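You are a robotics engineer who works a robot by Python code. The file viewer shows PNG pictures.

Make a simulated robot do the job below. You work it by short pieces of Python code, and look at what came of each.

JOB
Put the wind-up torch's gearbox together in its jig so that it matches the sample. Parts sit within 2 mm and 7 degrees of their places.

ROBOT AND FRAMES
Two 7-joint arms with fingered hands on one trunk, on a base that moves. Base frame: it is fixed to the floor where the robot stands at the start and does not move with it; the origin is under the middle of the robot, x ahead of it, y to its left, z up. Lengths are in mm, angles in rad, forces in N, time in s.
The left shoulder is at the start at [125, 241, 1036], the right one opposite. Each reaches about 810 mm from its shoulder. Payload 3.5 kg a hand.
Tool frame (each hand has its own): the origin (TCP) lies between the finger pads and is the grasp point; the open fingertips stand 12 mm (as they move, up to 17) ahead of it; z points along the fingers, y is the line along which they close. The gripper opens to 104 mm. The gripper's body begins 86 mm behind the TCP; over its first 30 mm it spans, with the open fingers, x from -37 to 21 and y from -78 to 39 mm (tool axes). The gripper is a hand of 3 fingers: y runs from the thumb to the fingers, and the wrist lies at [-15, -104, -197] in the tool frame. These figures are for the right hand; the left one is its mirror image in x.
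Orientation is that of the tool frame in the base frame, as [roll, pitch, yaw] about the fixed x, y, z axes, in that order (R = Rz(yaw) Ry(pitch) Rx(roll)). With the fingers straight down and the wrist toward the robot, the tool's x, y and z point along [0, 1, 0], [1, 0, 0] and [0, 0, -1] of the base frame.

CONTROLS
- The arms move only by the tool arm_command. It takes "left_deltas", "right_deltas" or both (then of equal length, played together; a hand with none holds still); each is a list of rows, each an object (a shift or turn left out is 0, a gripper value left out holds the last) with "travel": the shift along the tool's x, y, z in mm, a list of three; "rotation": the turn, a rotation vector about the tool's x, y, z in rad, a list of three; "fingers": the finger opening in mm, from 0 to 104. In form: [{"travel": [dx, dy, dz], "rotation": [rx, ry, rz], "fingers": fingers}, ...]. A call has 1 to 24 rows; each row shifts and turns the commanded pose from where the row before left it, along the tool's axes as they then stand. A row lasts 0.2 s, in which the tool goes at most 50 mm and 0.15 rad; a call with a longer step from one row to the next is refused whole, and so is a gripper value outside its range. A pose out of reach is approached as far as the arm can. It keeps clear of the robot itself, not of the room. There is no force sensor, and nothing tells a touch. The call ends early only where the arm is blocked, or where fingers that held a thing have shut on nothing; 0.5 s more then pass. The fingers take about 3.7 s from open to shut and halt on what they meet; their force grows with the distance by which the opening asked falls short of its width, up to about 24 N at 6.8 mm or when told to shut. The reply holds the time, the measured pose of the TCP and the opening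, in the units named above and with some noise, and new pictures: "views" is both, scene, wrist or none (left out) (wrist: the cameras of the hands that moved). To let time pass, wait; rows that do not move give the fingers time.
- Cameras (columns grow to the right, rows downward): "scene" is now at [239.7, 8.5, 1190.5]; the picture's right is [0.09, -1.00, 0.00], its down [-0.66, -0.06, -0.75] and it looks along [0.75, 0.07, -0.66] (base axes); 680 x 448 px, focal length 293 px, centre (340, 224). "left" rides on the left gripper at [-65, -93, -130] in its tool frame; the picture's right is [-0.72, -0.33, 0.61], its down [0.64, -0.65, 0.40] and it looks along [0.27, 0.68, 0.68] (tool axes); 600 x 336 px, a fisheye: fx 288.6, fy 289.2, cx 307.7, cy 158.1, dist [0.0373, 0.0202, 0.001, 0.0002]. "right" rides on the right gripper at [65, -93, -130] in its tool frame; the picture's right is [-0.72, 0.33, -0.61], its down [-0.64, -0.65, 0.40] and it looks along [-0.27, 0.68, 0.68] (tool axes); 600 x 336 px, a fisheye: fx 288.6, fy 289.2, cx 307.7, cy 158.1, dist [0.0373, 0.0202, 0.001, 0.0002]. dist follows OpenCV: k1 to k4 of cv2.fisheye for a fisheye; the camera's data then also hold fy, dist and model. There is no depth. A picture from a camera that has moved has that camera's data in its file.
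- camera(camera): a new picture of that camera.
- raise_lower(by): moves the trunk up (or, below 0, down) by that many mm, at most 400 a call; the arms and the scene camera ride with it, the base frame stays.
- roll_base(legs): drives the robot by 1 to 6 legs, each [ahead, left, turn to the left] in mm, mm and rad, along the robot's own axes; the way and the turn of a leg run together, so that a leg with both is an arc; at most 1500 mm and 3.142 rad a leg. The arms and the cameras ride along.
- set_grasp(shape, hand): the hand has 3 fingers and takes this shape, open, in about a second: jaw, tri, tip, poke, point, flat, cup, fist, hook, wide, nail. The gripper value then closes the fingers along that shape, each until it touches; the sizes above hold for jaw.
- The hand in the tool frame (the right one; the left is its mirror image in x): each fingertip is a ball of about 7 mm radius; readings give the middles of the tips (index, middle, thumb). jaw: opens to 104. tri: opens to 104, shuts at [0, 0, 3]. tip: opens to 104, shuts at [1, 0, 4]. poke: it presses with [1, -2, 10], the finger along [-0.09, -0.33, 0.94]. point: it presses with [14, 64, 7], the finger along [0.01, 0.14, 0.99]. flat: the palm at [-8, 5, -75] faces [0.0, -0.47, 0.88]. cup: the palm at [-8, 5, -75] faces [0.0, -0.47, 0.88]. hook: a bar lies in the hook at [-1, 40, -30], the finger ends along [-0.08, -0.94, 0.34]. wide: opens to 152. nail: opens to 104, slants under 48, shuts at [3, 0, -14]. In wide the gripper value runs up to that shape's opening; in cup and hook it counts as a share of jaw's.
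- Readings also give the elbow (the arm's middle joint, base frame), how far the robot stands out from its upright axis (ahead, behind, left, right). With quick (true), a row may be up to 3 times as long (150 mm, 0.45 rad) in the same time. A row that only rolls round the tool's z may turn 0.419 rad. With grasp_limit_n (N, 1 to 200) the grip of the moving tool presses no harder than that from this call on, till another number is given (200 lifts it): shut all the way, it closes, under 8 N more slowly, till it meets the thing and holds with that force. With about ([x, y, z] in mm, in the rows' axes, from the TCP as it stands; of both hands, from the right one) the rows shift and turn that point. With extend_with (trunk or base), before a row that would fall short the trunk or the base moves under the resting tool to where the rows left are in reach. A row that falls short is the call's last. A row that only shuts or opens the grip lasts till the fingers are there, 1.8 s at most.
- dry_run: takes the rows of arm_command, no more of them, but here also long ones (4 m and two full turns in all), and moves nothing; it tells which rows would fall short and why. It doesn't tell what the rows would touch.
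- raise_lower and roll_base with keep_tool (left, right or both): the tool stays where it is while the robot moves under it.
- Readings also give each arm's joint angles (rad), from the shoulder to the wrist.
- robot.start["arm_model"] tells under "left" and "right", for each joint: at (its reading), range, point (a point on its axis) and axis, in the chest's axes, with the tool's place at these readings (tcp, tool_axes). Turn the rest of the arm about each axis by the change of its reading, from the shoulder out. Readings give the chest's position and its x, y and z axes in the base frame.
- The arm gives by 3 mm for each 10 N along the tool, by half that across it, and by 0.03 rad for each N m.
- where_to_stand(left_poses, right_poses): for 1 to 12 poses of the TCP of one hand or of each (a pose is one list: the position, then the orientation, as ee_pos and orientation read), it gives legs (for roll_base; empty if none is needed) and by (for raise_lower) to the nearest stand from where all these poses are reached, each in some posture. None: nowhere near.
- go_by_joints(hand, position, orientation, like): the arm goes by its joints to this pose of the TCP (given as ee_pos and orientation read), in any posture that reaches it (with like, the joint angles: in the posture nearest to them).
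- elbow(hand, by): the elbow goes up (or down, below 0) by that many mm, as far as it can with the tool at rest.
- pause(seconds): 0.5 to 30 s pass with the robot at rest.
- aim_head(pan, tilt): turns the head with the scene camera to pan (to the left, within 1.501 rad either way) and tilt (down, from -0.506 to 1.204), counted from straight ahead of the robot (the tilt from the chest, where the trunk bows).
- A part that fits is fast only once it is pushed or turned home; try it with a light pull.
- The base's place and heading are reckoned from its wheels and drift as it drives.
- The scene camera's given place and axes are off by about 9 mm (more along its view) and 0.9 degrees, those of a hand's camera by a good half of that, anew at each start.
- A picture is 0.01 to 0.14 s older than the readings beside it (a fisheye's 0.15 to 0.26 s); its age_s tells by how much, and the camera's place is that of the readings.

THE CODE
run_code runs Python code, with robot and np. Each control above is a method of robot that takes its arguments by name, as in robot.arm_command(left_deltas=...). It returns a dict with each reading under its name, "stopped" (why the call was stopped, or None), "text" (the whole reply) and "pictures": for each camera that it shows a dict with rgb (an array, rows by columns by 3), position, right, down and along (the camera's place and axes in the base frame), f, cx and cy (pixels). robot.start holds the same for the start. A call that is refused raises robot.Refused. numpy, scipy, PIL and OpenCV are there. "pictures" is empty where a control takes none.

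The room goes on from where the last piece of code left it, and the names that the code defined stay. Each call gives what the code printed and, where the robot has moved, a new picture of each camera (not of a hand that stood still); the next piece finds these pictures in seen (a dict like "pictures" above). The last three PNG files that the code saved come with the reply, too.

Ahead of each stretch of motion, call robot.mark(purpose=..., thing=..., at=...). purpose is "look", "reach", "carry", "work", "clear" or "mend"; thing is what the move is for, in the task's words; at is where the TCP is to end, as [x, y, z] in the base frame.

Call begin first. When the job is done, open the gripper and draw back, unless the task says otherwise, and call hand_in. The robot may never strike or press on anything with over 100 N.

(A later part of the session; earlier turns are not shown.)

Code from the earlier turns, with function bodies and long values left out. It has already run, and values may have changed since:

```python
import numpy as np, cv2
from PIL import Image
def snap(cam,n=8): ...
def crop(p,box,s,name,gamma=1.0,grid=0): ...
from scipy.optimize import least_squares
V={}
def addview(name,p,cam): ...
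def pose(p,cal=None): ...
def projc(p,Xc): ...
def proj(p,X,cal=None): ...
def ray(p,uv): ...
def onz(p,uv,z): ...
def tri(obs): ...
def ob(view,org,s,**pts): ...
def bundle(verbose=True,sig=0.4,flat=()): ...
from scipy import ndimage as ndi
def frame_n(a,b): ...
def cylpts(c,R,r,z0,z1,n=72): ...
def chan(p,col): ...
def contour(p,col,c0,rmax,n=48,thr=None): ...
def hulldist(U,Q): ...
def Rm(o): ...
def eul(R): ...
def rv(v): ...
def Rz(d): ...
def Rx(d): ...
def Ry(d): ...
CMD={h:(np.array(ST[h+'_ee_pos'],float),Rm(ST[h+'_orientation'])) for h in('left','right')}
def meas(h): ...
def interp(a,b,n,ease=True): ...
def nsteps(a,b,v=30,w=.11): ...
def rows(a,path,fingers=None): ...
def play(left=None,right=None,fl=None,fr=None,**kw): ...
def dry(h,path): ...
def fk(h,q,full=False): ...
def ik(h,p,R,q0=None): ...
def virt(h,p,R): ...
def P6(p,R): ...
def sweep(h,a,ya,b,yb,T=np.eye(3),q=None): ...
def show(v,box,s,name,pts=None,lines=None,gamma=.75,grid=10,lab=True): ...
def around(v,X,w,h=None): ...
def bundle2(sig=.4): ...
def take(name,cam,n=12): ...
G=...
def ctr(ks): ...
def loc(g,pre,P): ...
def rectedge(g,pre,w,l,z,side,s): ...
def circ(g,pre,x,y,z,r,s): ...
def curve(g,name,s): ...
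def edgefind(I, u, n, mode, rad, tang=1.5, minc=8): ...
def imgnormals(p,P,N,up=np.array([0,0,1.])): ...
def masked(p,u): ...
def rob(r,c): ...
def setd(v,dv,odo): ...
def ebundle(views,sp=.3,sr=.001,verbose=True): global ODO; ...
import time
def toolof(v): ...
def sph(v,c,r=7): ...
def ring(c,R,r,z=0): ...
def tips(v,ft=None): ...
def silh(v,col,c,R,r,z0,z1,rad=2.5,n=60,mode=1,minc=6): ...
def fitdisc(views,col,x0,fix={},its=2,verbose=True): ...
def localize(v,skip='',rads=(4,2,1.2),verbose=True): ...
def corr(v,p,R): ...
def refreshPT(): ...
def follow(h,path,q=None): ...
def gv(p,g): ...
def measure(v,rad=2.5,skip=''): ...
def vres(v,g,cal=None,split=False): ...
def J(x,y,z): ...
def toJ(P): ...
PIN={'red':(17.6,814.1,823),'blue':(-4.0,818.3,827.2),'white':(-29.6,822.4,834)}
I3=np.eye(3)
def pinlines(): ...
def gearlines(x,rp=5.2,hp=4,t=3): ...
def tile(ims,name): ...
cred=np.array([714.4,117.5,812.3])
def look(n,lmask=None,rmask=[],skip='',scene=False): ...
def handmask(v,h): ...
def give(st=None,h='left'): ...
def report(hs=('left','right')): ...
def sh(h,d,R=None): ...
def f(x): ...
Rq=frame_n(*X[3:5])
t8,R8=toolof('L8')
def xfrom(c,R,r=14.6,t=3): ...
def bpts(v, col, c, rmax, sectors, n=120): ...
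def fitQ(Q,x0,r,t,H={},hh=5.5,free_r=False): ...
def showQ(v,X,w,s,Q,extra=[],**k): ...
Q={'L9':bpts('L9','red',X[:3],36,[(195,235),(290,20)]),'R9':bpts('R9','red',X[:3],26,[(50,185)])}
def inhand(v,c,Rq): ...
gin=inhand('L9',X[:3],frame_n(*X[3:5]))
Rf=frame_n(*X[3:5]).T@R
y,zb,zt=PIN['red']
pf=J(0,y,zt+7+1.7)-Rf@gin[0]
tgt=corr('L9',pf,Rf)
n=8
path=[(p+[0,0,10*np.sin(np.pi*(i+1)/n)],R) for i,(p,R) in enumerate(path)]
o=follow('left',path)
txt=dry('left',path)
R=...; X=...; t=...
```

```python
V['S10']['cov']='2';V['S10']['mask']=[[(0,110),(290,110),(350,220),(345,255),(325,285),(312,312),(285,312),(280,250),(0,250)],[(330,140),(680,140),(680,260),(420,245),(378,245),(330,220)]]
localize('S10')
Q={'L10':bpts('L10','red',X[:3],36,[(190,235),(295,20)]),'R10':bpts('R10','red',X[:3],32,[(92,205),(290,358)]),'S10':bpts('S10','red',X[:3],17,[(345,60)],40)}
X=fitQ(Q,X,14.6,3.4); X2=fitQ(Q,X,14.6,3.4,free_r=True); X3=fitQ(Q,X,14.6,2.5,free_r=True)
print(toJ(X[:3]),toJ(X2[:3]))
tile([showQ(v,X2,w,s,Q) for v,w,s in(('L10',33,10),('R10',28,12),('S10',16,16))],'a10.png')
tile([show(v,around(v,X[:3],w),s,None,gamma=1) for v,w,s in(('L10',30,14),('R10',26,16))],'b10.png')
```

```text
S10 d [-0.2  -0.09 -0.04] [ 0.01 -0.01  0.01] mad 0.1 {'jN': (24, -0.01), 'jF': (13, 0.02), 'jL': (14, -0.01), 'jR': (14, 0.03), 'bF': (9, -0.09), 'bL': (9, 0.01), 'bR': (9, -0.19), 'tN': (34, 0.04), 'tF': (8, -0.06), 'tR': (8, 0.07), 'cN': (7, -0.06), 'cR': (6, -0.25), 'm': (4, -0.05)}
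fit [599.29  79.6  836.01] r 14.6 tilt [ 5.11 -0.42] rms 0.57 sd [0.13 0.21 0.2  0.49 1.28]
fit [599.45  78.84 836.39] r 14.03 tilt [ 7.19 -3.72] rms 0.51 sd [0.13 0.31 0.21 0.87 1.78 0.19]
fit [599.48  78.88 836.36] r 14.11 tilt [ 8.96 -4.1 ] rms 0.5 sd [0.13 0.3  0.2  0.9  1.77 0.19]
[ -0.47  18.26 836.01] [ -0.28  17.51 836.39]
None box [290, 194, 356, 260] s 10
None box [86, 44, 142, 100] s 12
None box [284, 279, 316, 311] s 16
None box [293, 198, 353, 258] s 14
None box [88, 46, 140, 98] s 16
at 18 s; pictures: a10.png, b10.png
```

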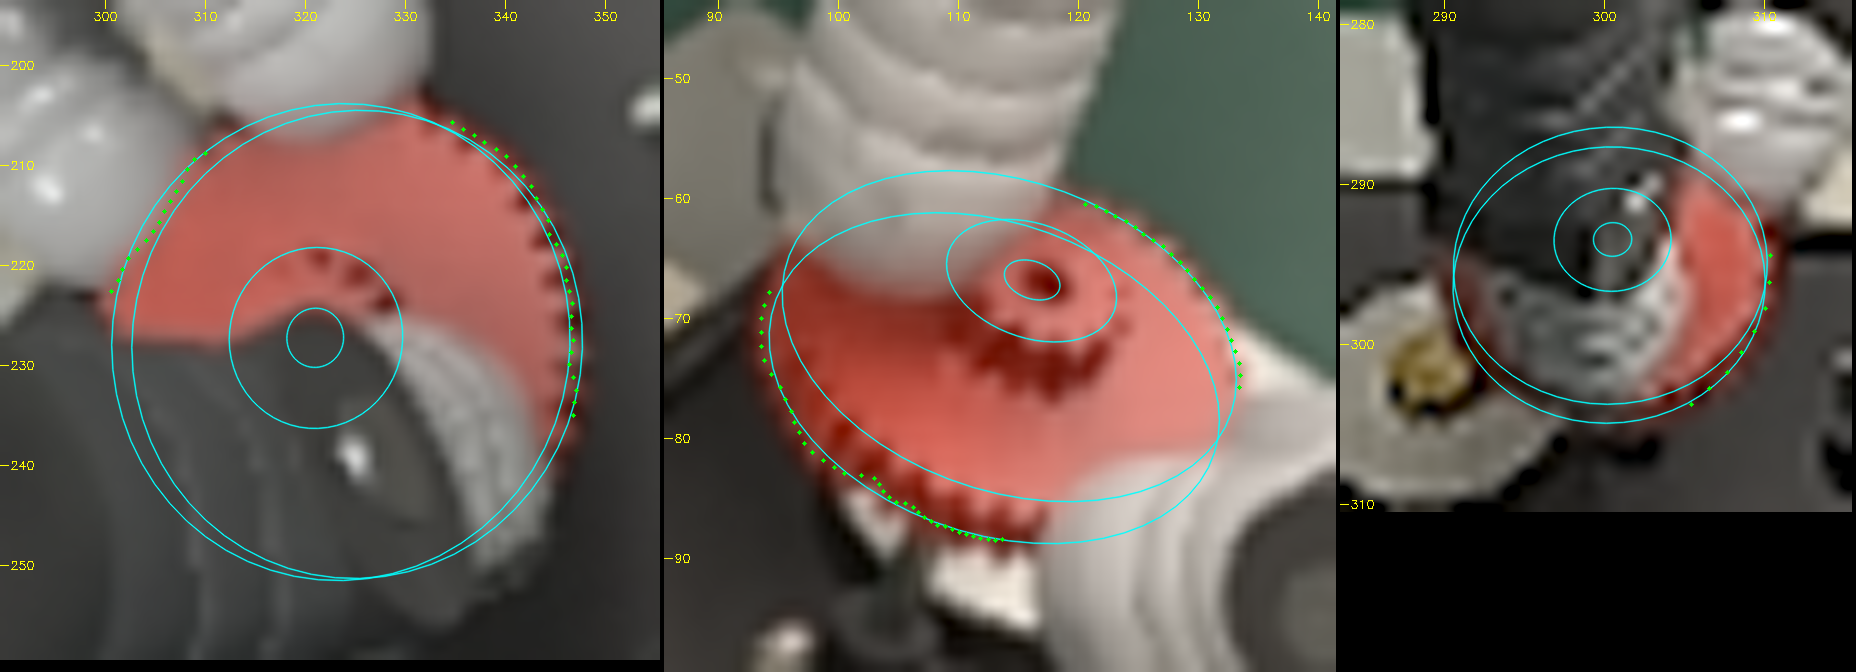

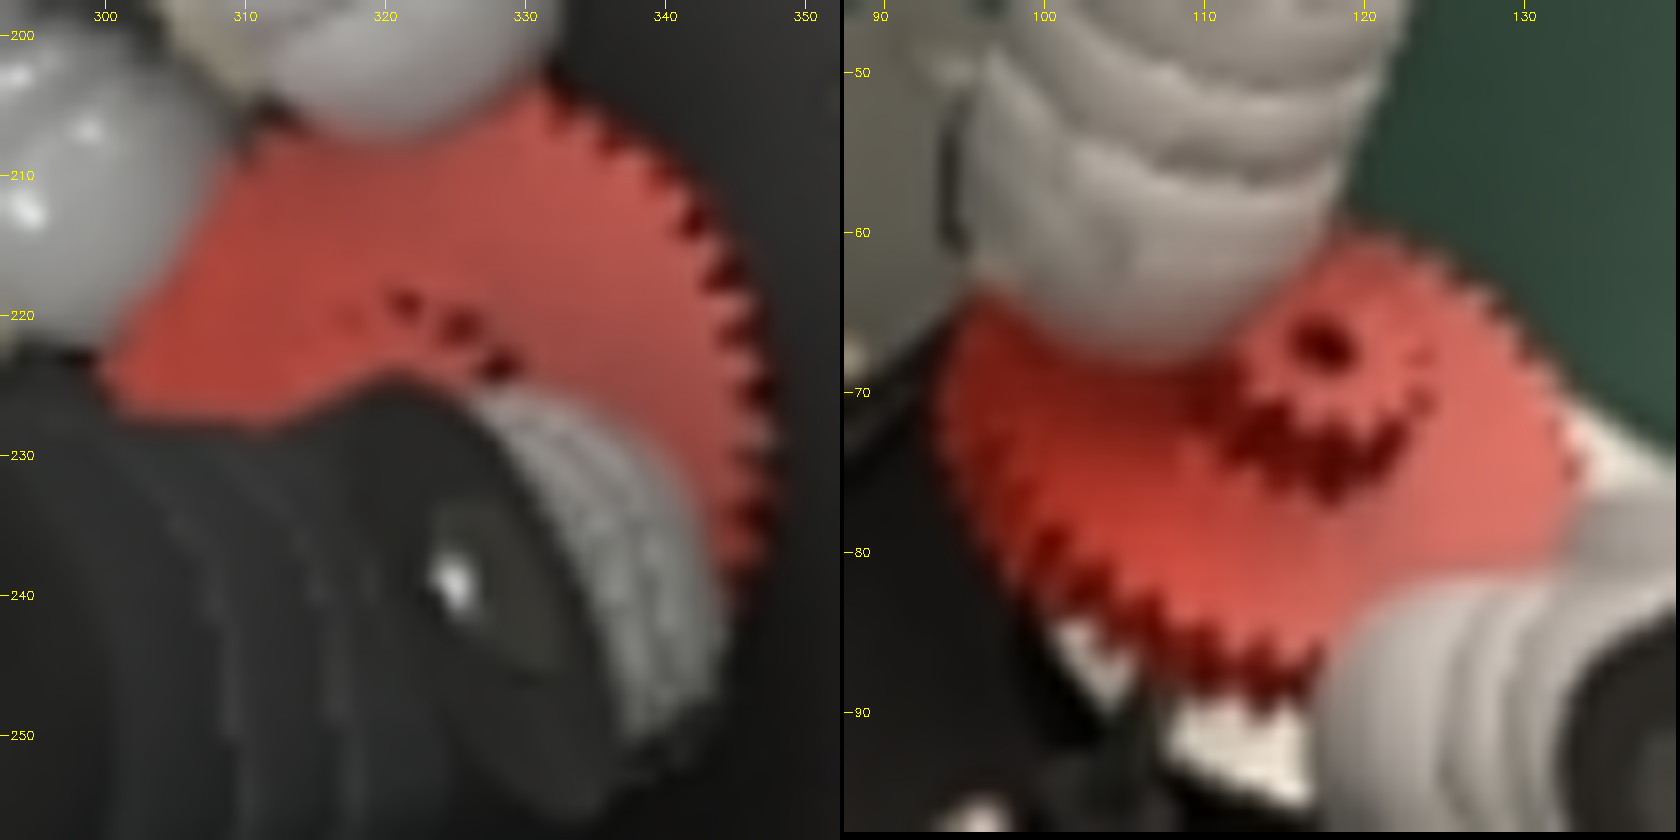

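```python
SS=8
def toothpoly(N,rf,ra,ph,w0=.3,w1=.16):
    k=np.arange(N)[:,None]+np.array([-w0,-w1,w1,w0]); a=(k*2*np.pi/N+ph).ravel(); r=np.tile([rf,ra,ra,rf],N)
    return np.c_[r*np.cos(a),r*np.sin(a)]
def cpoly(r,n=24,ph=0):
    a=np.arange(n)*2*np.pi/n+ph; return np.c_[r*np.cos(a),r*np.sin(a)]
def render(p,box,c,R,prisms):
    # channels: label, nx, ny ; label 0 bg, 1 side, 2 top, 3 hole
    w,h=box[2]-box[0],box[3]-box[1]; A=np.zeros((h*SS,w*SS,3),np.uint8); cp=R.T@(pose(p)[1]-c)
    tf=lambda P:np.round(((proj(p,P@R.T+c)-box[:2]+.5)*SS-.5)*16).astype(np.int32)
    for poly,z0,z1,lab in prisms:
        n=len(poly); T=tf(np.c_[poly,np.full(n,z1)])
        if z0 is not None:
            B=tf(np.c_[poly,np.full(n,z0)]); e=np.roll(poly,-1,0)-poly; nn=np.c_[e[:,1],-e[:,0]]; nn/=np.linalg.norm(nn,axis=1)[:,None]
            mid=poly+e/2; d=cp[:2]-mid
            for i in np.argsort(-np.linalg.norm(d,axis=1)):
                if nn[i]@d[i]>0: j=(i+1)%n; cv2.fillConvexPoly(A,np.array([T[i],T[j],B[j],B[i]]),(1,int(128+100*nn[i,0]),int(128+100*nn[i,1])),8,4)
        cv2.fillPoly(A,[T],(lab,128,128),8,4)
    L=A[...,0]; ds=lambda m:cv2.resize(m.astype(np.float32),(w,h),interpolation=cv2.INTER_AREA)
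    s=L==1
    return np.stack([ds(L==0),ds(s),ds(L==2),ds(L==3),ds(s*(A[...,1]-128.)/100),ds(s*(A[...,2]-128.)/100)],-1)
def prisms(q):
    t=q['t']; P=[(toothpoly(int(q['N']),q['rf'],q['ra'],np.radians(q['ph'])),-t/2,t/2,2)]
    if q.get('Np'): P+=[(toothpoly(int(q['Np']),q['pf'],q['pa'],np.radians(q['pp'])),t/2,t/2+q['hp'],2),(cpoly(q['rh']),None,t/2+q['hp'],3)]
    else: P+=[(cpoly(q['rs'],int(q['Ns']),np.radians(q['pp'])),t/2,t/2+q['hp'],2)]
    return P
def qpose(q): return np.array([q['x'],q['y'],q['z']]),frame_n(np.radians(q['a']),np.radians(q['b']))
def mkroi(v,c,w,occ=[],bg=None,col='red',sig=(.65,1.1)):
    p=V[v]; box=np.array(around(v,c,w)); box=np.clip(box,0,[600,336,600,336] if p['cam']!='scene' else 999); sl=np.s_[box[1]:box[3],box[0]:box[2]]
    M=np.ones(p['rgb'].shape[:2],np.uint8)
    for o in occ: cv2.fillPoly(M,[np.round(np.array(o)).astype(np.int32)],0)
    ch=lambda p:[(p['rgb']@[.3,.59,.11])[sl]]+([.5*chan(p,col)[sl]] if col else [])
    return dict(v=v,box=box,M=M[sl]>0,I=ch(p),B=ch(V[bg]) if bg else None,sig=sig)
def synth(roi,q,pf=None):
    c,R=qpose(q); C=render(V[roi['v']],roi['box'],c,R,(pf or prisms)(q)); h,w=C.shape[:2]
    yy,xx=np.mgrid[:h,:w]; xx=xx/w*2-1; yy=yy/h*2-1; p1=[1,xx,yy]; p2=p1+[xx*xx,xx*yy,yy*yy]; out=[]
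    if 'W' not in roi: roi['W']=roi['M']&(ndi.distance_transform_edt(C[...,0]>.5)<4)
    M=roi['W']
    for k,I in enumerate(roi['I']):
        D=ndi.gaussian_filter(C,(roi['sig'][k],roi['sig'][k],0))
        b=[D[...,0]*m for m in p2]+[D[...,1]*m for m in p1]+[D[...,2]*m for m in p2+[xx**3,xx*xx*yy,xx*yy*yy,yy**3]]+[D[...,3],D[...,4],D[...,5]]
        if roi['B']: b+=[D[...,0]*roi['B'][k]/100*m for m in p1]
        b=np.stack(b,-1); A=b[M]; co=np.linalg.solve(A.T@A+1e-3*np.eye(A.shape[1]),A.T@I[M]); out.append(b@co)
    return out
STEP=dict(x=.12,y=.12,z=.12,a=.7,b=.7,ph=.6,pp=2,rf=.12,ra=.12,pf=.15,pa=.15,hp=.2,t=.2,rh=.15,rs=.15)
def rres(rois,q,pf=None): return np.concatenate([rob((s-I)[r['W']],8) for r in rois for s,I in zip(synth(r,q,pf),r['I'])])
def rfit(rois,q,free,its=8,verbose=True,pf=None):
    q=dict(q); r=rres(rois,q,pf); lam=1e-3
    for it in range(its):
        Jm=np.stack([(rres(rois,{**q,k:q[k]+STEP[k]},pf)-rres(rois,{**q,k:q[k]-STEP[k]},pf))/2 for k in free],1); Hh=Jm.T@Jm; best=None
        d=-np.linalg.solve(Hh+lam*np.diag(np.diag(Hh))+1e-6*np.eye(len(free)),Jm.T@r)
        for m in(.5,1,2,3.5):
            q2={**q,**{k:q[k]+m*d[i]*STEP[k] for i,k in enumerate(free)}}; r2=rres(rois,q2,pf)
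            if r2@r2<(best[1]@best[1] if best else r@r): best=(q2,r2)
        if not best: break
        q,r=best
    if verbose:
        sd=np.sqrt(np.diag(np.linalg.pinv(Hh)))*r.std()*2
        print(' '.join(f'{k}={q[k]:.2f}({sd[i]*STEP[k]:.2f})' for i,k in enumerate(free)),'rms',r.std().round(3),'J',toJ(qpose(q)[0]))
    return q
def scan(rois,q,k,vals,pf=None):
    c=[np.std(rres(rois,{**q,k:x},pf)) for x in vals]; return {**q,k:vals[int(np.argmin(c))]},np.array(c)
def rshow(rois,q,name,s=7,pf=None):
    ims=[]
    for r in rois:
        S=synth(r,q,pf)[0]; I=r['I'][0]; sc=230/np.percentile(I[r['W']],99)
        a=np.concatenate([I*sc*np.where(r['W'],1,.5),S*sc*r['W'],128+3*(I-S)*r['W']],1)
        ims.append(cv2.resize(np.clip(a,0,255).astype(np.uint8),None,fx=s,fy=s,interpolation=cv2.INTER_CUBIC))
    W=max(i.shape[1] for i in ims); Image.fromarray(np.concatenate([np.pad(i,((0,4),(0,W-i.shape[1]))) for i in ims])).save(name)
OCCL=[[(285,221),(299,223),(302,226),(312,226),(320,222),(334,223),(342,230),(346,243),(344,260),(285,260)],[(285,190),(336,190),(331,204),(325,208),(318,210),(312,208),(308,214),(302,223),(285,223)]]
OCCR=[[(90,40),(125,40),(119,60),(114,67),(108,70),(100,69),(93,63)],[(115,100),(115,87),(119,82),(125,79),(131,79),(134,75),(150,75),(150,105)]]
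rois=[mkroi('L10',X[:3],32,OCCL),mkroi('R10',X[:3],27,OCCR,bg='R9')]
q=dict(x=X[0],y=X[1],z=X[2],a=5,b=0,N=36,rf=13.4,ra=15.2,ph=0,t=3.2,Np=12,pf=3.8,pa=5.6,pp=0,hp=4,rh=1.8)
t0=time.time()
q=rfit(rois,q,list('xyzab'))
for N in(34,35,36,37,38):
    print(N,[scan([r],{**q,'N':N},'ph',np.arange(0,10,1.)*36/N)[1].round(2) for r in rois])
q,_=scan(rois,q,'ph',np.arange(0,10,1.)); q,c=scan(rois,q,'pp',np.arange(0,30,3.)); print(c)
q=rfit(rois,q,list('xyzab')+['ph','pp'])
q=rfit(rois,q,list('xyzab')+['ph','pp','rf','ra','t','hp','pf','pa','rh'])
rshow(rois,q,'a10.png'); print(time.time()-t0)
```

```text
x=599.31(0.02) y=79.87(0.04) z=835.57(0.05) a=7.80(0.21) b=1.66(0.29) rms 3.916 J [ -0.46  18.53 835.57]
34 [array([3.97, 4.12, 4.04, 3.7 , 3.36, 3.06, 3.  , 3.22, 3.5 , 3.77]), array([5.13, 5.  , 4.83, 4.71, 4.72, 4.84, 4.99, 5.13, 5.2 , 5.21])]
35 [array([3.71, 3.27, 2.84, 2.87, 3.15, 3.47, 3.78, 4.07, 4.21, 4.01]), array([4.88, 4.71, 4.69, 4.78, 4.94, 5.08, 5.16, 5.18, 5.14, 5.03])]
36 [array([2.8 , 3.13, 3.5 , 3.79, 4.07, 4.17, 3.99, 3.62, 3.25, 2.87]), array([4.78, 4.94, 5.1 , 5.14, 5.13, 5.08, 4.99, 4.87, 4.72, 4.69])]
37 [array([3.77, 3.98, 4.  , 3.84, 3.54, 3.23, 3.01, 3.02, 3.18, 3.48]), array([5.05, 5.13, 5.16, 5.12, 5.02, 4.87, 4.72, 4.62, 4.71, 4.86])]
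38 [array([3.64, 3.45, 3.25, 3.23, 3.21, 3.34, 3.52, 3.74, 3.86, 3.82]), array([5.03, 4.97, 4.91, 4.84, 4.8 , 4.77, 4.81, 4.96, 5.06, 5.06])]
[3.89 3.94 3.97 3.98 3.96 3.94 3.91 3.86 3.83 3.85]
x=599.52(0.03) y=79.63(0.03) z=835.84(0.04) a=7.74(0.19) b=1.91(0.27) ph=8.26(0.13) pp=22.40(0.68) rms 3.693 J [ -0.25  18.3  835.84]
x=599.64(0.03) y=79.79(0.04) z=835.50(0.04) a=6.91(0.18) b=1.69(0.26) ph=7.68(0.15) pp=19.87(0.55) rf=13.98(0.05) ra=15.25(0.04) t=4.02(0.06) hp=4.29(0.06) pf=4.34(0.06) pa=5.53(0.05) rh=1.54(0.07) rms 3.197 J [ -0.13  18.46 835.5 ]
2.990373134613037
at 18 s; pictures: a10.png
```

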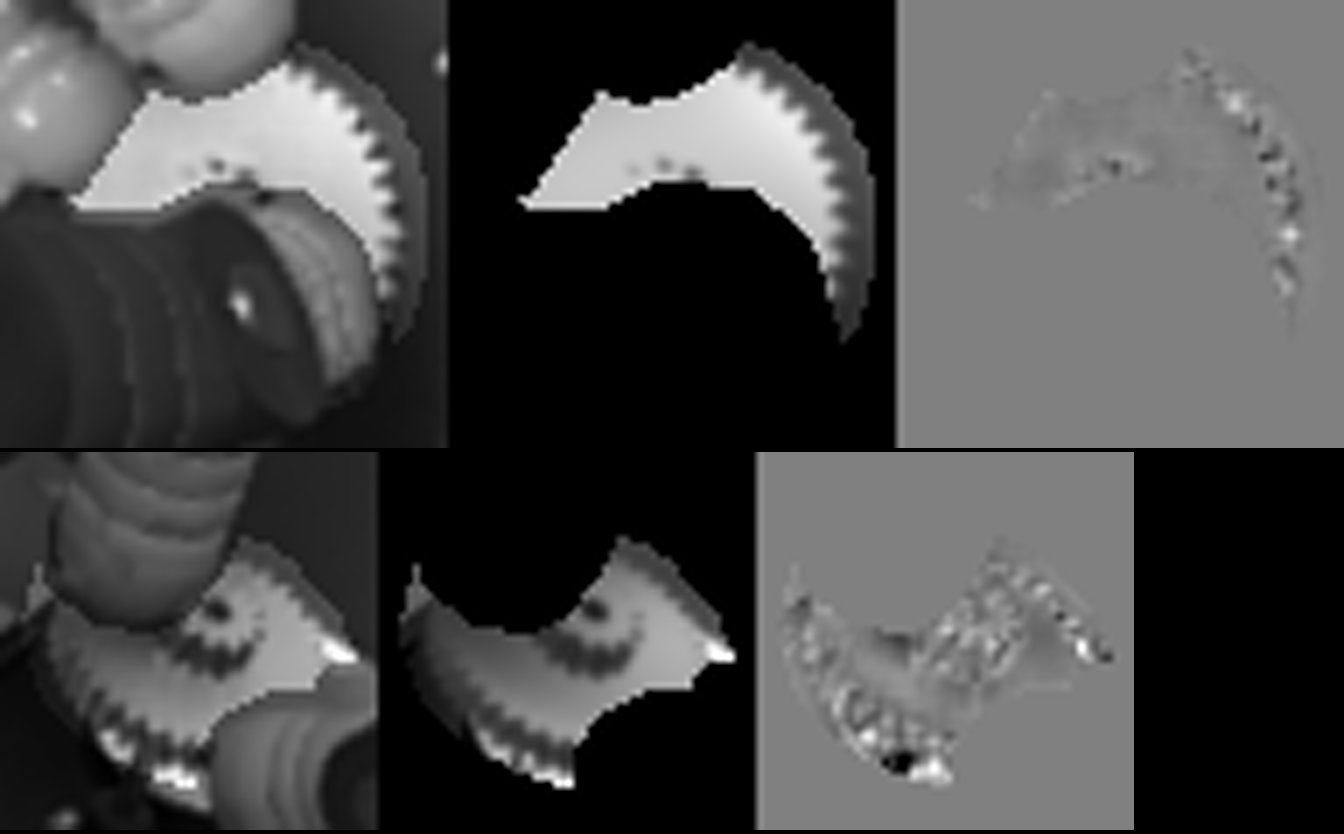

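```python
def pfm(q): return [(toothpoly(int(q['N']),q['rf'],q['ra'],np.radians(q['pp'])),0,q['hp'],2)]
cm=J(0,36,G['mz'])
def discmask(v,c,r):
    P=proj(V[v],ring(c,I3,r)); return [np.r_[P,P[:1],[[-50,-50],[700,-50],[700,500],[-50,500],[-50,-50]]]]
rm=[mkroi(v,cm+[0,0,2],12,discmask(v,cm,10.5),col='yellow') for v in('L2c','L2')]+[mkroi('R5',cm+[0,0,2],12,discmask('R5',cm,11)+[cpoly(3)+[107.5,87]],col='yellow')]
for N in(9,10,12):
    qm=dict(x=cm[0],y=cm[1],z=cm[2],a=0,b=0,N=N,rf=3.4,ra=4.8,pp=0,hp=4.2); qm,c=scan(rm,qm,'pp',np.arange(12)*30/N,pfm); print(N,c.round(2))
    qm=rfit(rm,qm,['x','y','pp','rf','ra','hp'],pf=pfm)
    if N==10: QM=qm
rshow(rm,QM,'b10.png',10,pfm)
tile([show('L10',[345,160,405,220],10,None,lines=pinlines(),gamma=.6),show('R10',[60,85,120,145],10,None,lines=pinlines(),gamma=.6)],'a10.png')
r6=[mkroi('L6',cred,33,[[(285,243),(330,243),(360,240),(360,260),(285,260)],[(331,195),(355,190),(355,218),(343,216)],[(285,185),(308,185),(306,207),(285,212)]])]
q6={**q,'x':cred[0],'y':cred[1],'z':cred[2],'a':-23.5,'b':-1.5}; q6,_=scan(r6,q6,'ph',np.arange(0,10,1.)); q6,_=scan(r6,q6,'pp',np.arange(0,30,3.))
q6=rfit(r6,q6,list('xyzab')+['ph','pp']); q6=rfit(r6,q6,list('xyzab')+['ph','pp','rf','t','hp','pf','pa','rh'])
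```

```text
9 [4.84 4.83 4.78 4.73 4.75 4.69 4.63 4.62 4.67 4.76 4.84 4.82]
x=600.54(0.06) y=97.44(0.05) pp=23.24(0.82) rf=4.03(0.06) ra=4.57(0.05) hp=3.46(0.15) rms 4.297 J [ -0.    36.14 813.61]
10 [4.88 4.85 4.84 4.79 4.7  4.52 4.38 4.36 4.5  4.65 4.8  4.86]
x=600.62(0.03) y=97.43(0.02) pp=20.08(0.38) rf=3.29(0.05) ra=4.47(0.03) hp=3.79(0.10) rms 3.782 J [  0.08  36.13 813.61]
12 [4.71 4.63 4.6  4.65 4.64 4.63 4.55 4.53 4.47 4.54 4.65 4.71]
x=600.58(0.05) y=97.42(0.04) pp=19.89(0.62) rf=3.44(0.08) ra=4.47(0.04) hp=3.71(0.14) rms 4.238 J [  0.04  36.12 813.61]
None box [345, 160, 405, 220] s 10
None box [60, 85, 120, 145] s 10
x=714.12(0.07) y=117.33(0.02) z=812.09(0.09) a=-23.54(0.22) b=-2.43(0.19) ph=6.13(0.13) pp=17.49(0.53) rms 3.518 J [112.6   60.97 812.09]
x=714.23(0.09) y=117.26(0.03) z=811.80(0.09) a=-23.43(0.21) b=-2.48(0.20) ph=6.25(0.13) pp=18.05(0.61) rf=13.95(0.05) t=4.38(0.14) hp=4.32(0.08) pf=4.55(0.06) pa=5.58(0.04) rh=1.35(0.06) rms 3.476 J [112.72  60.91 811.8 ]
at 18 s; pictures: b10.png, a10.png
```

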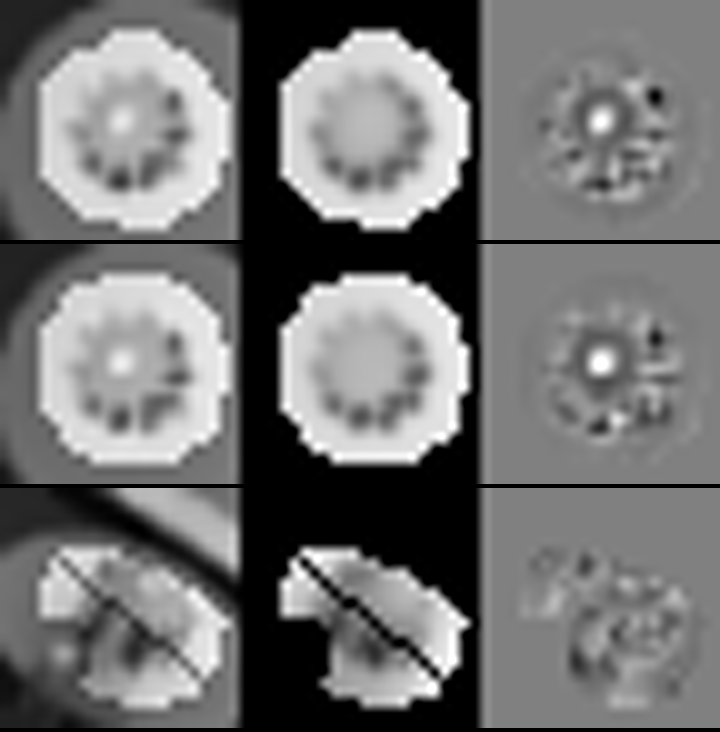

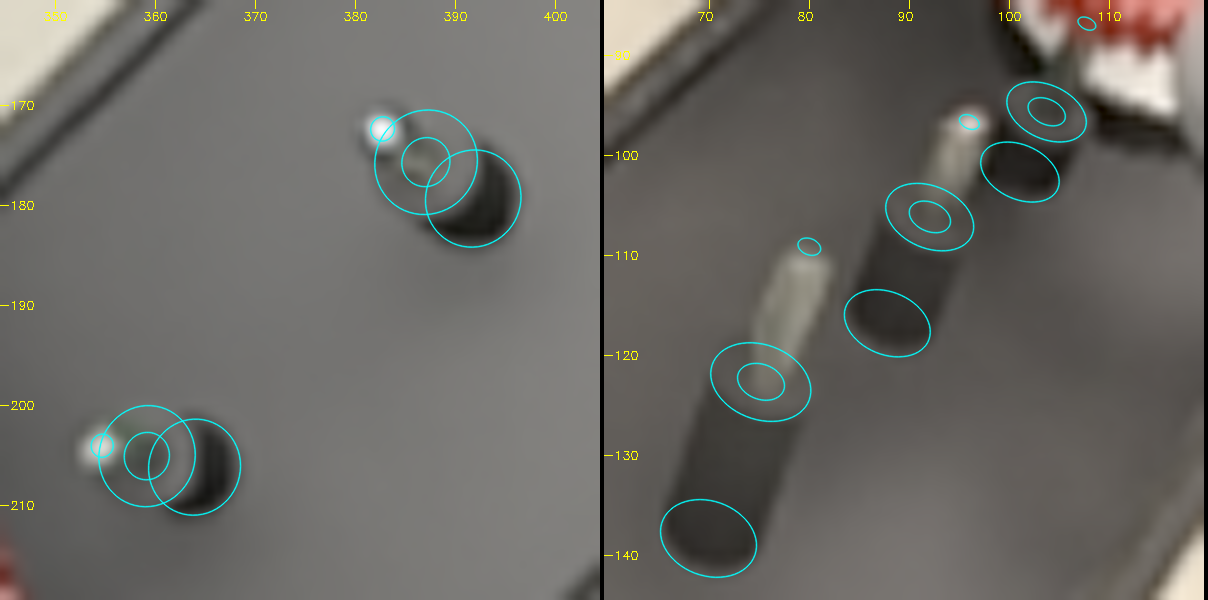

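```python
def moveobj(h,c,dR,cnew,v=None):
    # turn the held thing by dR about its point c and take that point to cnew
    t=toolof(v)[0] if v else CMD[h][0]
    return (CMD[h][0]+(cnew+dR@(t-c))-t,dR@CMD[h][1])
q['t']=4;q['hp']=4.2;QR=dict(q)
c,Rq=qpose(q); dR=Rz(3.5)@Rq.T; cn=J(0,17.65,826.4)
tgt=moveobj('left',c,dR,cn,'L10')
r=play(left=interp(CMD['left'],tgt,3)+[tgt]*3)
look(11)
q.update(x=cn[0],y=cn[1],z=cn[2],a=0,b=0,ph=q['ph']+3.5,pp=q['pp']+3.5)
X=np.r_[cn,0,0,15.2,4,0]
tile([show(v,around(v,X[:3],w),s,None,lines=gearlines(X,t=4)+[sph(v,c) for c in tips('L11')]) for v,w,s in(('L11',40,9),('R11',36,10))],'a11.png')
```

```text
left cmd [604.98  75.04 835.31] meas-cmd [ 0.42  0.76 -0.01] fk-cmd [1.25 0.63 1.57] [ 0.28 -0.04 -0.02] w 12.5 [[-5.2, 13.6, 4.5], [10.9, 14.5, 4.7], [0.4, -14.9, 3.1]] q [1.796, 0.649, -1.449, 2.091, 1.204, -1.435, 1.384]
t 18.9 stopped None chest [217.0, -0.7, 1043.5]
L11 [544.8  40.4 992.5] in tool [ -64.73  -92.51 -129.95] [-0.02 -0.22 -0.09] in cmd [ -64.39  -91.78 -130.23]
R11 [ 625.2 -112.6  966.7] in tool [  65.77  -94.05 -128.98] [-0.02 -0.06  0.03] in cmd [  67.35  -92.89 -130.33]
L11 d [-1.16  0.17 -0.3 ] [-0.09 -0.02 -0.08] mad 0.07 {'jN': (21, -0.02), 'jF': (11, 0.06), 'jR': (14, 0.02), 'bF': (7, 0.08), 'bR': (7, 0.06), 'tN': (19, 0.15), 'tF': (4, 0.33), 'sN': (13, 0.07), 'sL': (8, 0.01), 'cN': (12, 0.0), 'cF': (9, 0.14), 'cR': (8, -0.02), 'h': (7, -0.07)}
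   tool [605.5   76.06 836.26] minus cmd [0.52 1.03 0.95] [ 0.21 -0.01  0.05]
R11 d [-0.12  0.1  -0.64] [ 0.05  0.08 -0.12] mad 0.08 {'jN': (17, 0.01), 'jF': (19, 0.02), 'bN': (13, -0.05), 'tN': (22, -0.01), 'tF': (24, -0.15), 'cN': (16, 0.07), 'cF': (12, 0.11), 'cL': (8, 0.06), 'cR': (6, 0.13), 'h': (10, -0.1)}
   tool [728.18  -7.53 877.55] minus cmd [-1.82  0.47  1.55] [ 0.32  0.05 -0.25]
None box [282, 189, 362, 269] s 9
None box [73, 47, 145, 119] s 10
at 19 s; pictures: scene, left, a11.png
```

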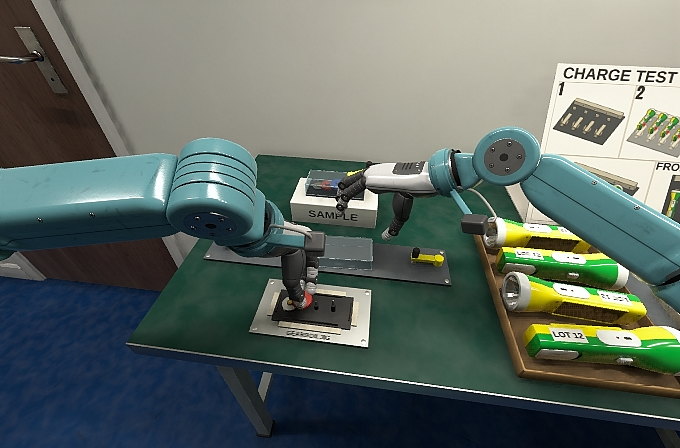

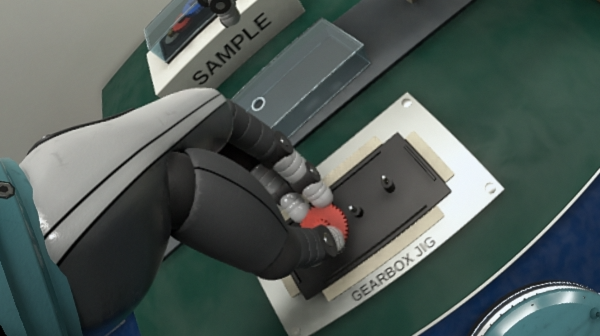

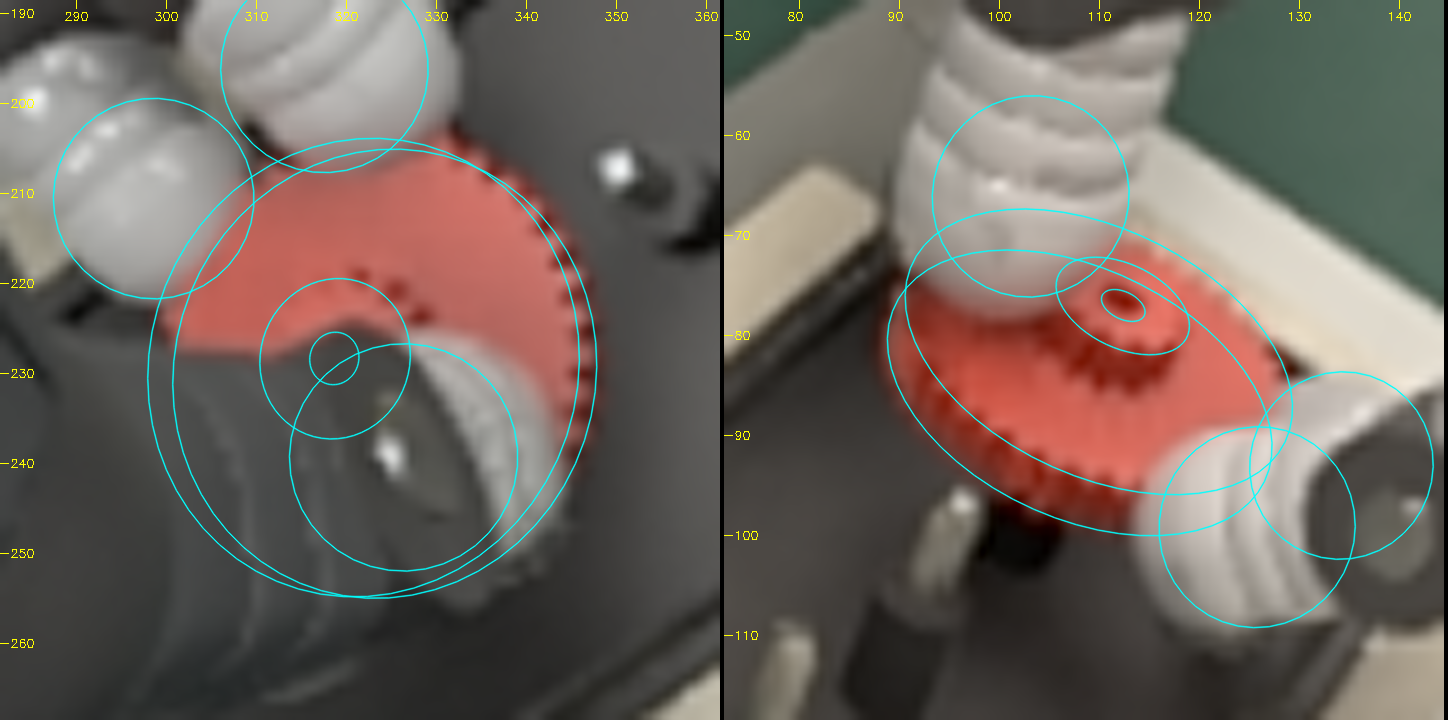

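```python
OCCR=[[(85,50),(118,50),(115,68),(109,75),(104,80),(96,80),(88,74)],[(111,115),(112,97),(116,90),(123,87),(128,85),(130,81),(150,81),(150,115)],cpoly(4)+[95,99]]
rois=[mkroi('L11',cn,32,OCCL),mkroi('R11',cn,27,OCCR,bg='R9')]
g10=inhand('L10',*qpose(QR)); t,R=toolof('L11'); cp=t+R@g10[0]; print('by own camera',toJ(cp))
q.update(x=cp[0],y=cp[1],z=cp[2])
q=rfit(rois,q,list('xyzab')+['ph','pp']); rshow(rois,q,'b11.png')
```

```text
by own camera [ -0.06  16.77 826.9 ]
x=599.64(0.03) y=78.12(0.03) z=826.93(0.04) a=-0.49(0.17) b=-0.56(0.28) ph=11.28(0.15) pp=23.71(0.65) rms 3.104 J [ -0.06  16.79 826.93]
at 19 s; pictures: b11.png
```

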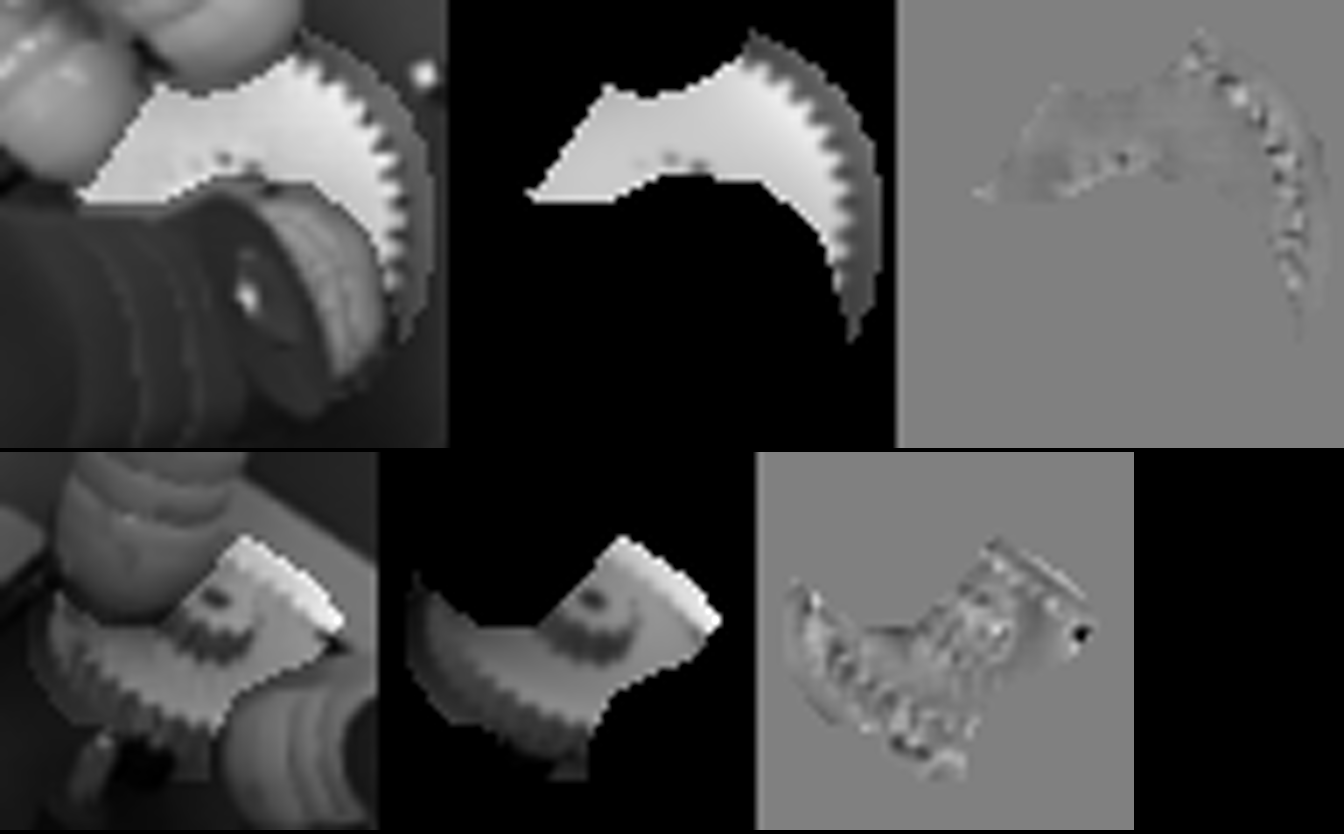

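```python
c,Rq=qpose(q); d=J(0,17.65,0)[:2]-c[:2]
path=[sh('left',[d[0],d[1],-z]) for z in(.4,1,2,3.3,4.6,4.6,4.6)]
r=play(left=path)
look(12)
t,R=toolof('L12'); cp=t+R@g10[0]; print('by own camera',toJ(cp))
du=proj(V['R12'],cp)[0]-proj(V['R11'],c)[0]; OCCR=[np.array(o)+du for o in OCCR[:2]]+[OCCR[2]]
rois=[mkroi('L12',cp,32,OCCL),mkroi('R12',cp,27,OCCR,bg='R9')]
q.update(x=cp[0],y=cp[1],z=cp[2]); q=rfit(rois,q,list('xyzab')+['ph','pp'])
def qX(q): return np.r_[q['x'],q['y'],q['z'],np.radians(q['a']),np.radians(q['b']),q['ra'],q['t'],0]
tile([show(v,around(v,cp,w),s,None,lines=gearlines(qX(q),t=4)) for v,w,s in(('L12',40,9),('R12',36,10))],'a12.png'); print([toJ(x) for x in tips('L12')])
```

```text
left cmd [605.08  75.89 830.71] meas-cmd [ 0.32  0.81 -0.11] fk-cmd [ 0.84 -0.15  0.36] [ 0.25 -0.05 -0.15] w 13.5 [[-5.2, 13.6, 4.5], [11.3, 14.1, 3.7], [-1.0, -14.6, 2.9]] q [1.784, 0.651, -1.456, 2.093, 1.189, -1.426, 1.384]
t 20.4 stopped None chest [217.0, -0.7, 1043.5]
L12 [545.   41.1 986.2] in tool [ -64.31  -91.85 -128.67] [-0.1  -0.05 -0.1 ] in cmd [ -64.26  -91.25 -128.61]
R12 [ 625.2 -112.6  966.8] in tool [  65.77  -94.05 -128.98] [-0.02 -0.06  0.04] in cmd [  67.35  -92.86 -130.42]
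L12 d [-1.22 -0.09 -0.07] [-0.08 -0.06 -0.12] mad 0.08 {'jN': (21, -0.02), 'jF': (12, 0.05), 'jR': (14, 0.0), 'bF': (6, 0.01), 'bR': (9, 0.07), 'tN': (18, 0.11), 'sN': (13, 0.08), 'sL': (9, 0.02), 'cN': (12, -0.07), 'cF': (10, 0.21), 'cR': (8, 0.04), 'h': (8, -0.06)}
   tool [605.45  76.65 830.15] minus cmd [ 0.37  0.76 -0.56] [0.26 0.06 0.05]
R12 d [-0.11  0.18 -0.72] [ 0.03  0.08 -0.12] mad 0.08 {'jN': (17, 0.01), 'jF': (18, 0.04), 'bN': (15, -0.03), 'tN': (22, 0.01), 'tF': (22, -0.11), 'cN': (16, 0.07), 'cF': (12, 0.12), 'cL': (8, 0.02), 'cR': (6, 0.15), 'h': (10, -0.12)}
   tool [728.2   -7.48 877.55] minus cmd [-1.8   0.52  1.55] [ 0.31  0.05 -0.25]
by own camera [ -0.15  17.37 820.8 ]
x=599.13(0.03) y=78.45(0.03) z=821.20(0.04) a=-2.23(0.17) b=0.11(0.28) ph=14.80(0.14) pp=26.89(0.66) rms 3.203 J [ -0.58  17.1  821.2 ]
None box [283, 188, 363, 268] s 9
None box [70, 53, 142, 125] s 10
[array([ 17.56,   8.7 , 823.31]), array([ 19.01,  25.05, 821.41]), array([ -9.07,  15.42, 831.12])]
at 20 s; pictures: scene, left, a12.png
```

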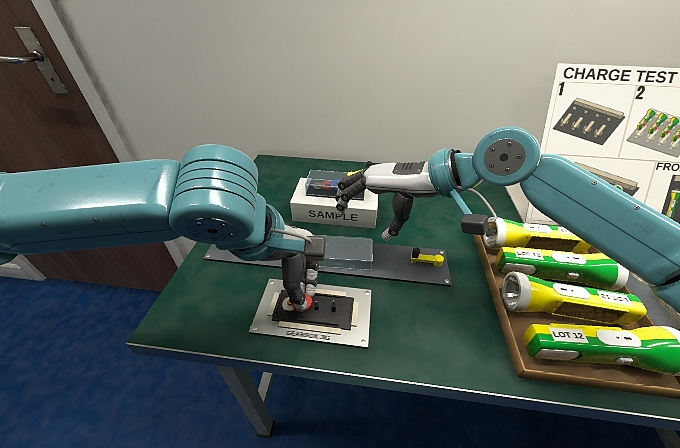

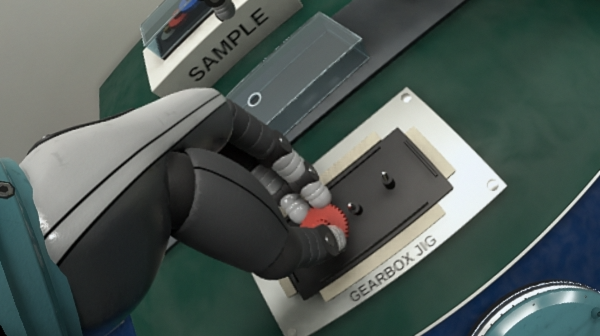

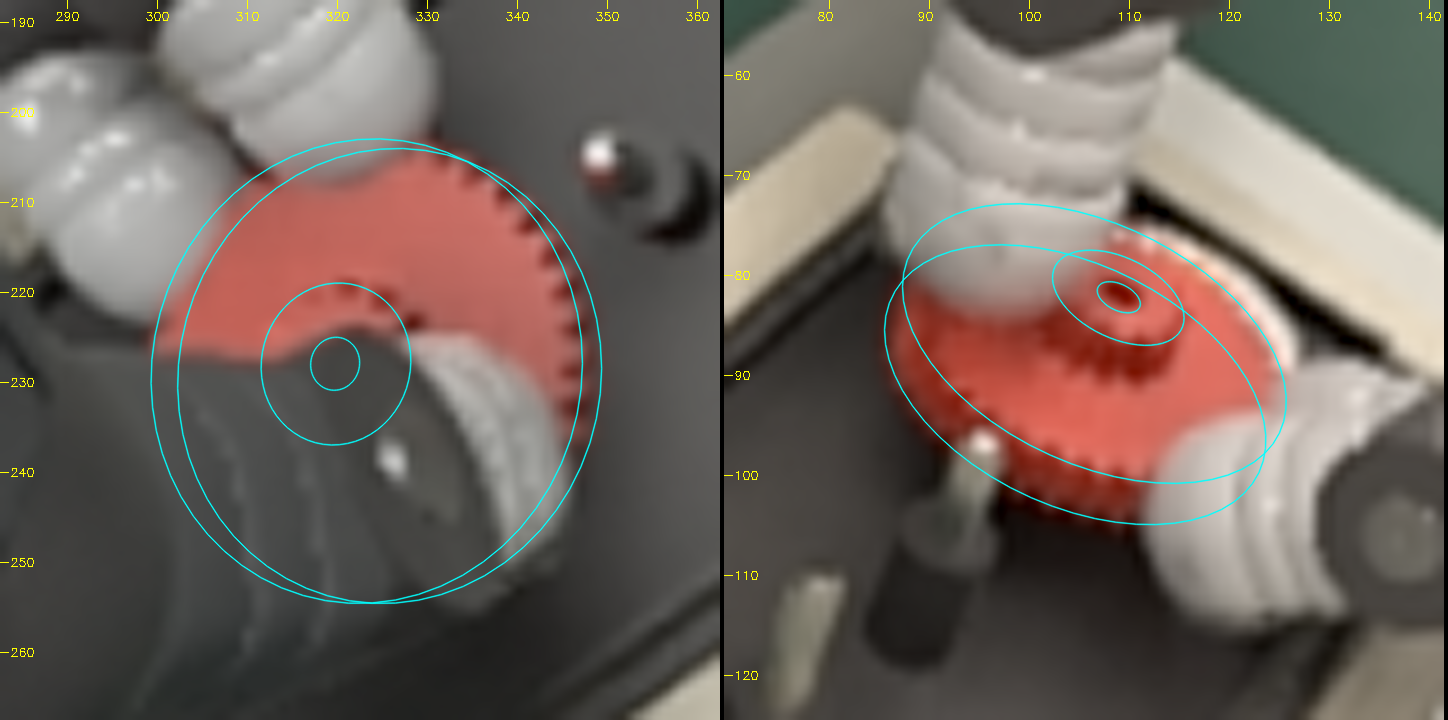

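```python
c,Rq=qpose(q); cn=J(-.15,17.55,818.2)
tgt=moveobj('left',c,Rz(-3.5)@Rx(1.5),cn,'L12')
r=play(left=interp(CMD['left'],tgt,3)+[tgt])
robot.mark(purpose='clear',thing='red gear',at=[float(x) for x in tgt[0]+[0,0,25]])
r=play(left=[tgt]*2,fl=24)
look(13)
tile([show(v,around(v,cn,w),s,None,lines=gearlines(np.r_[J(0,17.65,816.1),0,0,15.2,4,0],t=4)) for v,w,s in(('L13',40,9),('R13',36,10))],'a13.png'); print([toJ(x) for x in tips('L13')])
```

```text
left cmd [605.39  75.71 827.66] meas-cmd [0.81 0.59 1.14] fk-cmd [1.01 0.4  0.71] [-0.09  0.1  -0.09] w 13.9 [[-5.2, 13.6, 4.5], [11.3, 14.1, 3.7], [-1.0, -14.6, 2.9]] q [1.784, 0.644, -1.461, 2.075, 1.201, -1.417, 1.311]
t 21.5 stopped None chest [216.9, -0.7, 1043.5]
left cmd [605.39  75.71 827.66] meas-cmd [ 0.41 -0.51  0.94] fk-cmd [ 0.81 -0.25  1.91] [-0.2  -0.03 -0.15] w 24.3 [[-6.0, 18.0, 4.0], [11.1, 19.0, 3.4], [0.1, -18.7, 3.4]] q [1.785, 0.644, -1.459, 2.077, 1.201, -1.417, 1.312]
t 22.8 stopped None chest [216.8, -0.8, 1043.5]
L13 [542.7  40.5 985. ] in tool [ -64.87  -92.38 -130.02] [-0.3  -0.1  -0.01] in cmd [ -64.78  -92.26 -131.21]
R13 [ 625.1 -112.6  966.8] in tool [  65.67  -94.02 -128.97] [-0.02 -0.06  0.02] in cmd [  67.44  -92.89 -130.44]
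L13 d [-1.04  0.71 -0.9 ] [-0.12 -0.04 -0.01] mad 0.08 {'jN': (21, -0.01), 'jF': (11, 0.08), 'jR': (14, -0.01), 'bF': (6, 0.07), 'bR': (8, 0.13), 'tN': (17, 0.32), 'sN': (13, 0.07), 'sL': (7, 0.04), 'cN': (11, -0.04), 'cF': (11, 0.15), 'cR': (8, 0.0), 'h': (3, -0.23)}
   tool [605.41  76.11 828.79] minus cmd [0.02 0.4  1.13] [-0.05  0.15 -0.05]
R13 d [-0.2   0.14 -0.66] [ 0.05  0.06 -0.11] mad 0.09 {'jN': (16, 0.03), 'jF': (16, 0.06), 'jL': (3, 0.23), 'bN': (12, -0.05), 'tN': (19, -0.03), 'tF': (23, -0.16), 'cN': (16, 0.08), 'cF': (12, 0.09), 'cL': (8, -0.04), 'cR': (6, 0.11), 'm': (8, -0.1), 'h': (10, -0.1)}
   tool [728.03  -7.47 877.7 ] minus cmd [-1.97  0.53  1.7 ] [ 0.33  0.02 -0.24]
None box [283, 189, 363, 269] s 9
None box [69, 55, 141, 127] s 10
[array([ 21.34,   6.22, 821.27]), array([ 24.31,  22.99, 819.3 ]), array([-13.01,  17.39, 830.18])]
at 23 s; pictures: scene, left, a13.png
```

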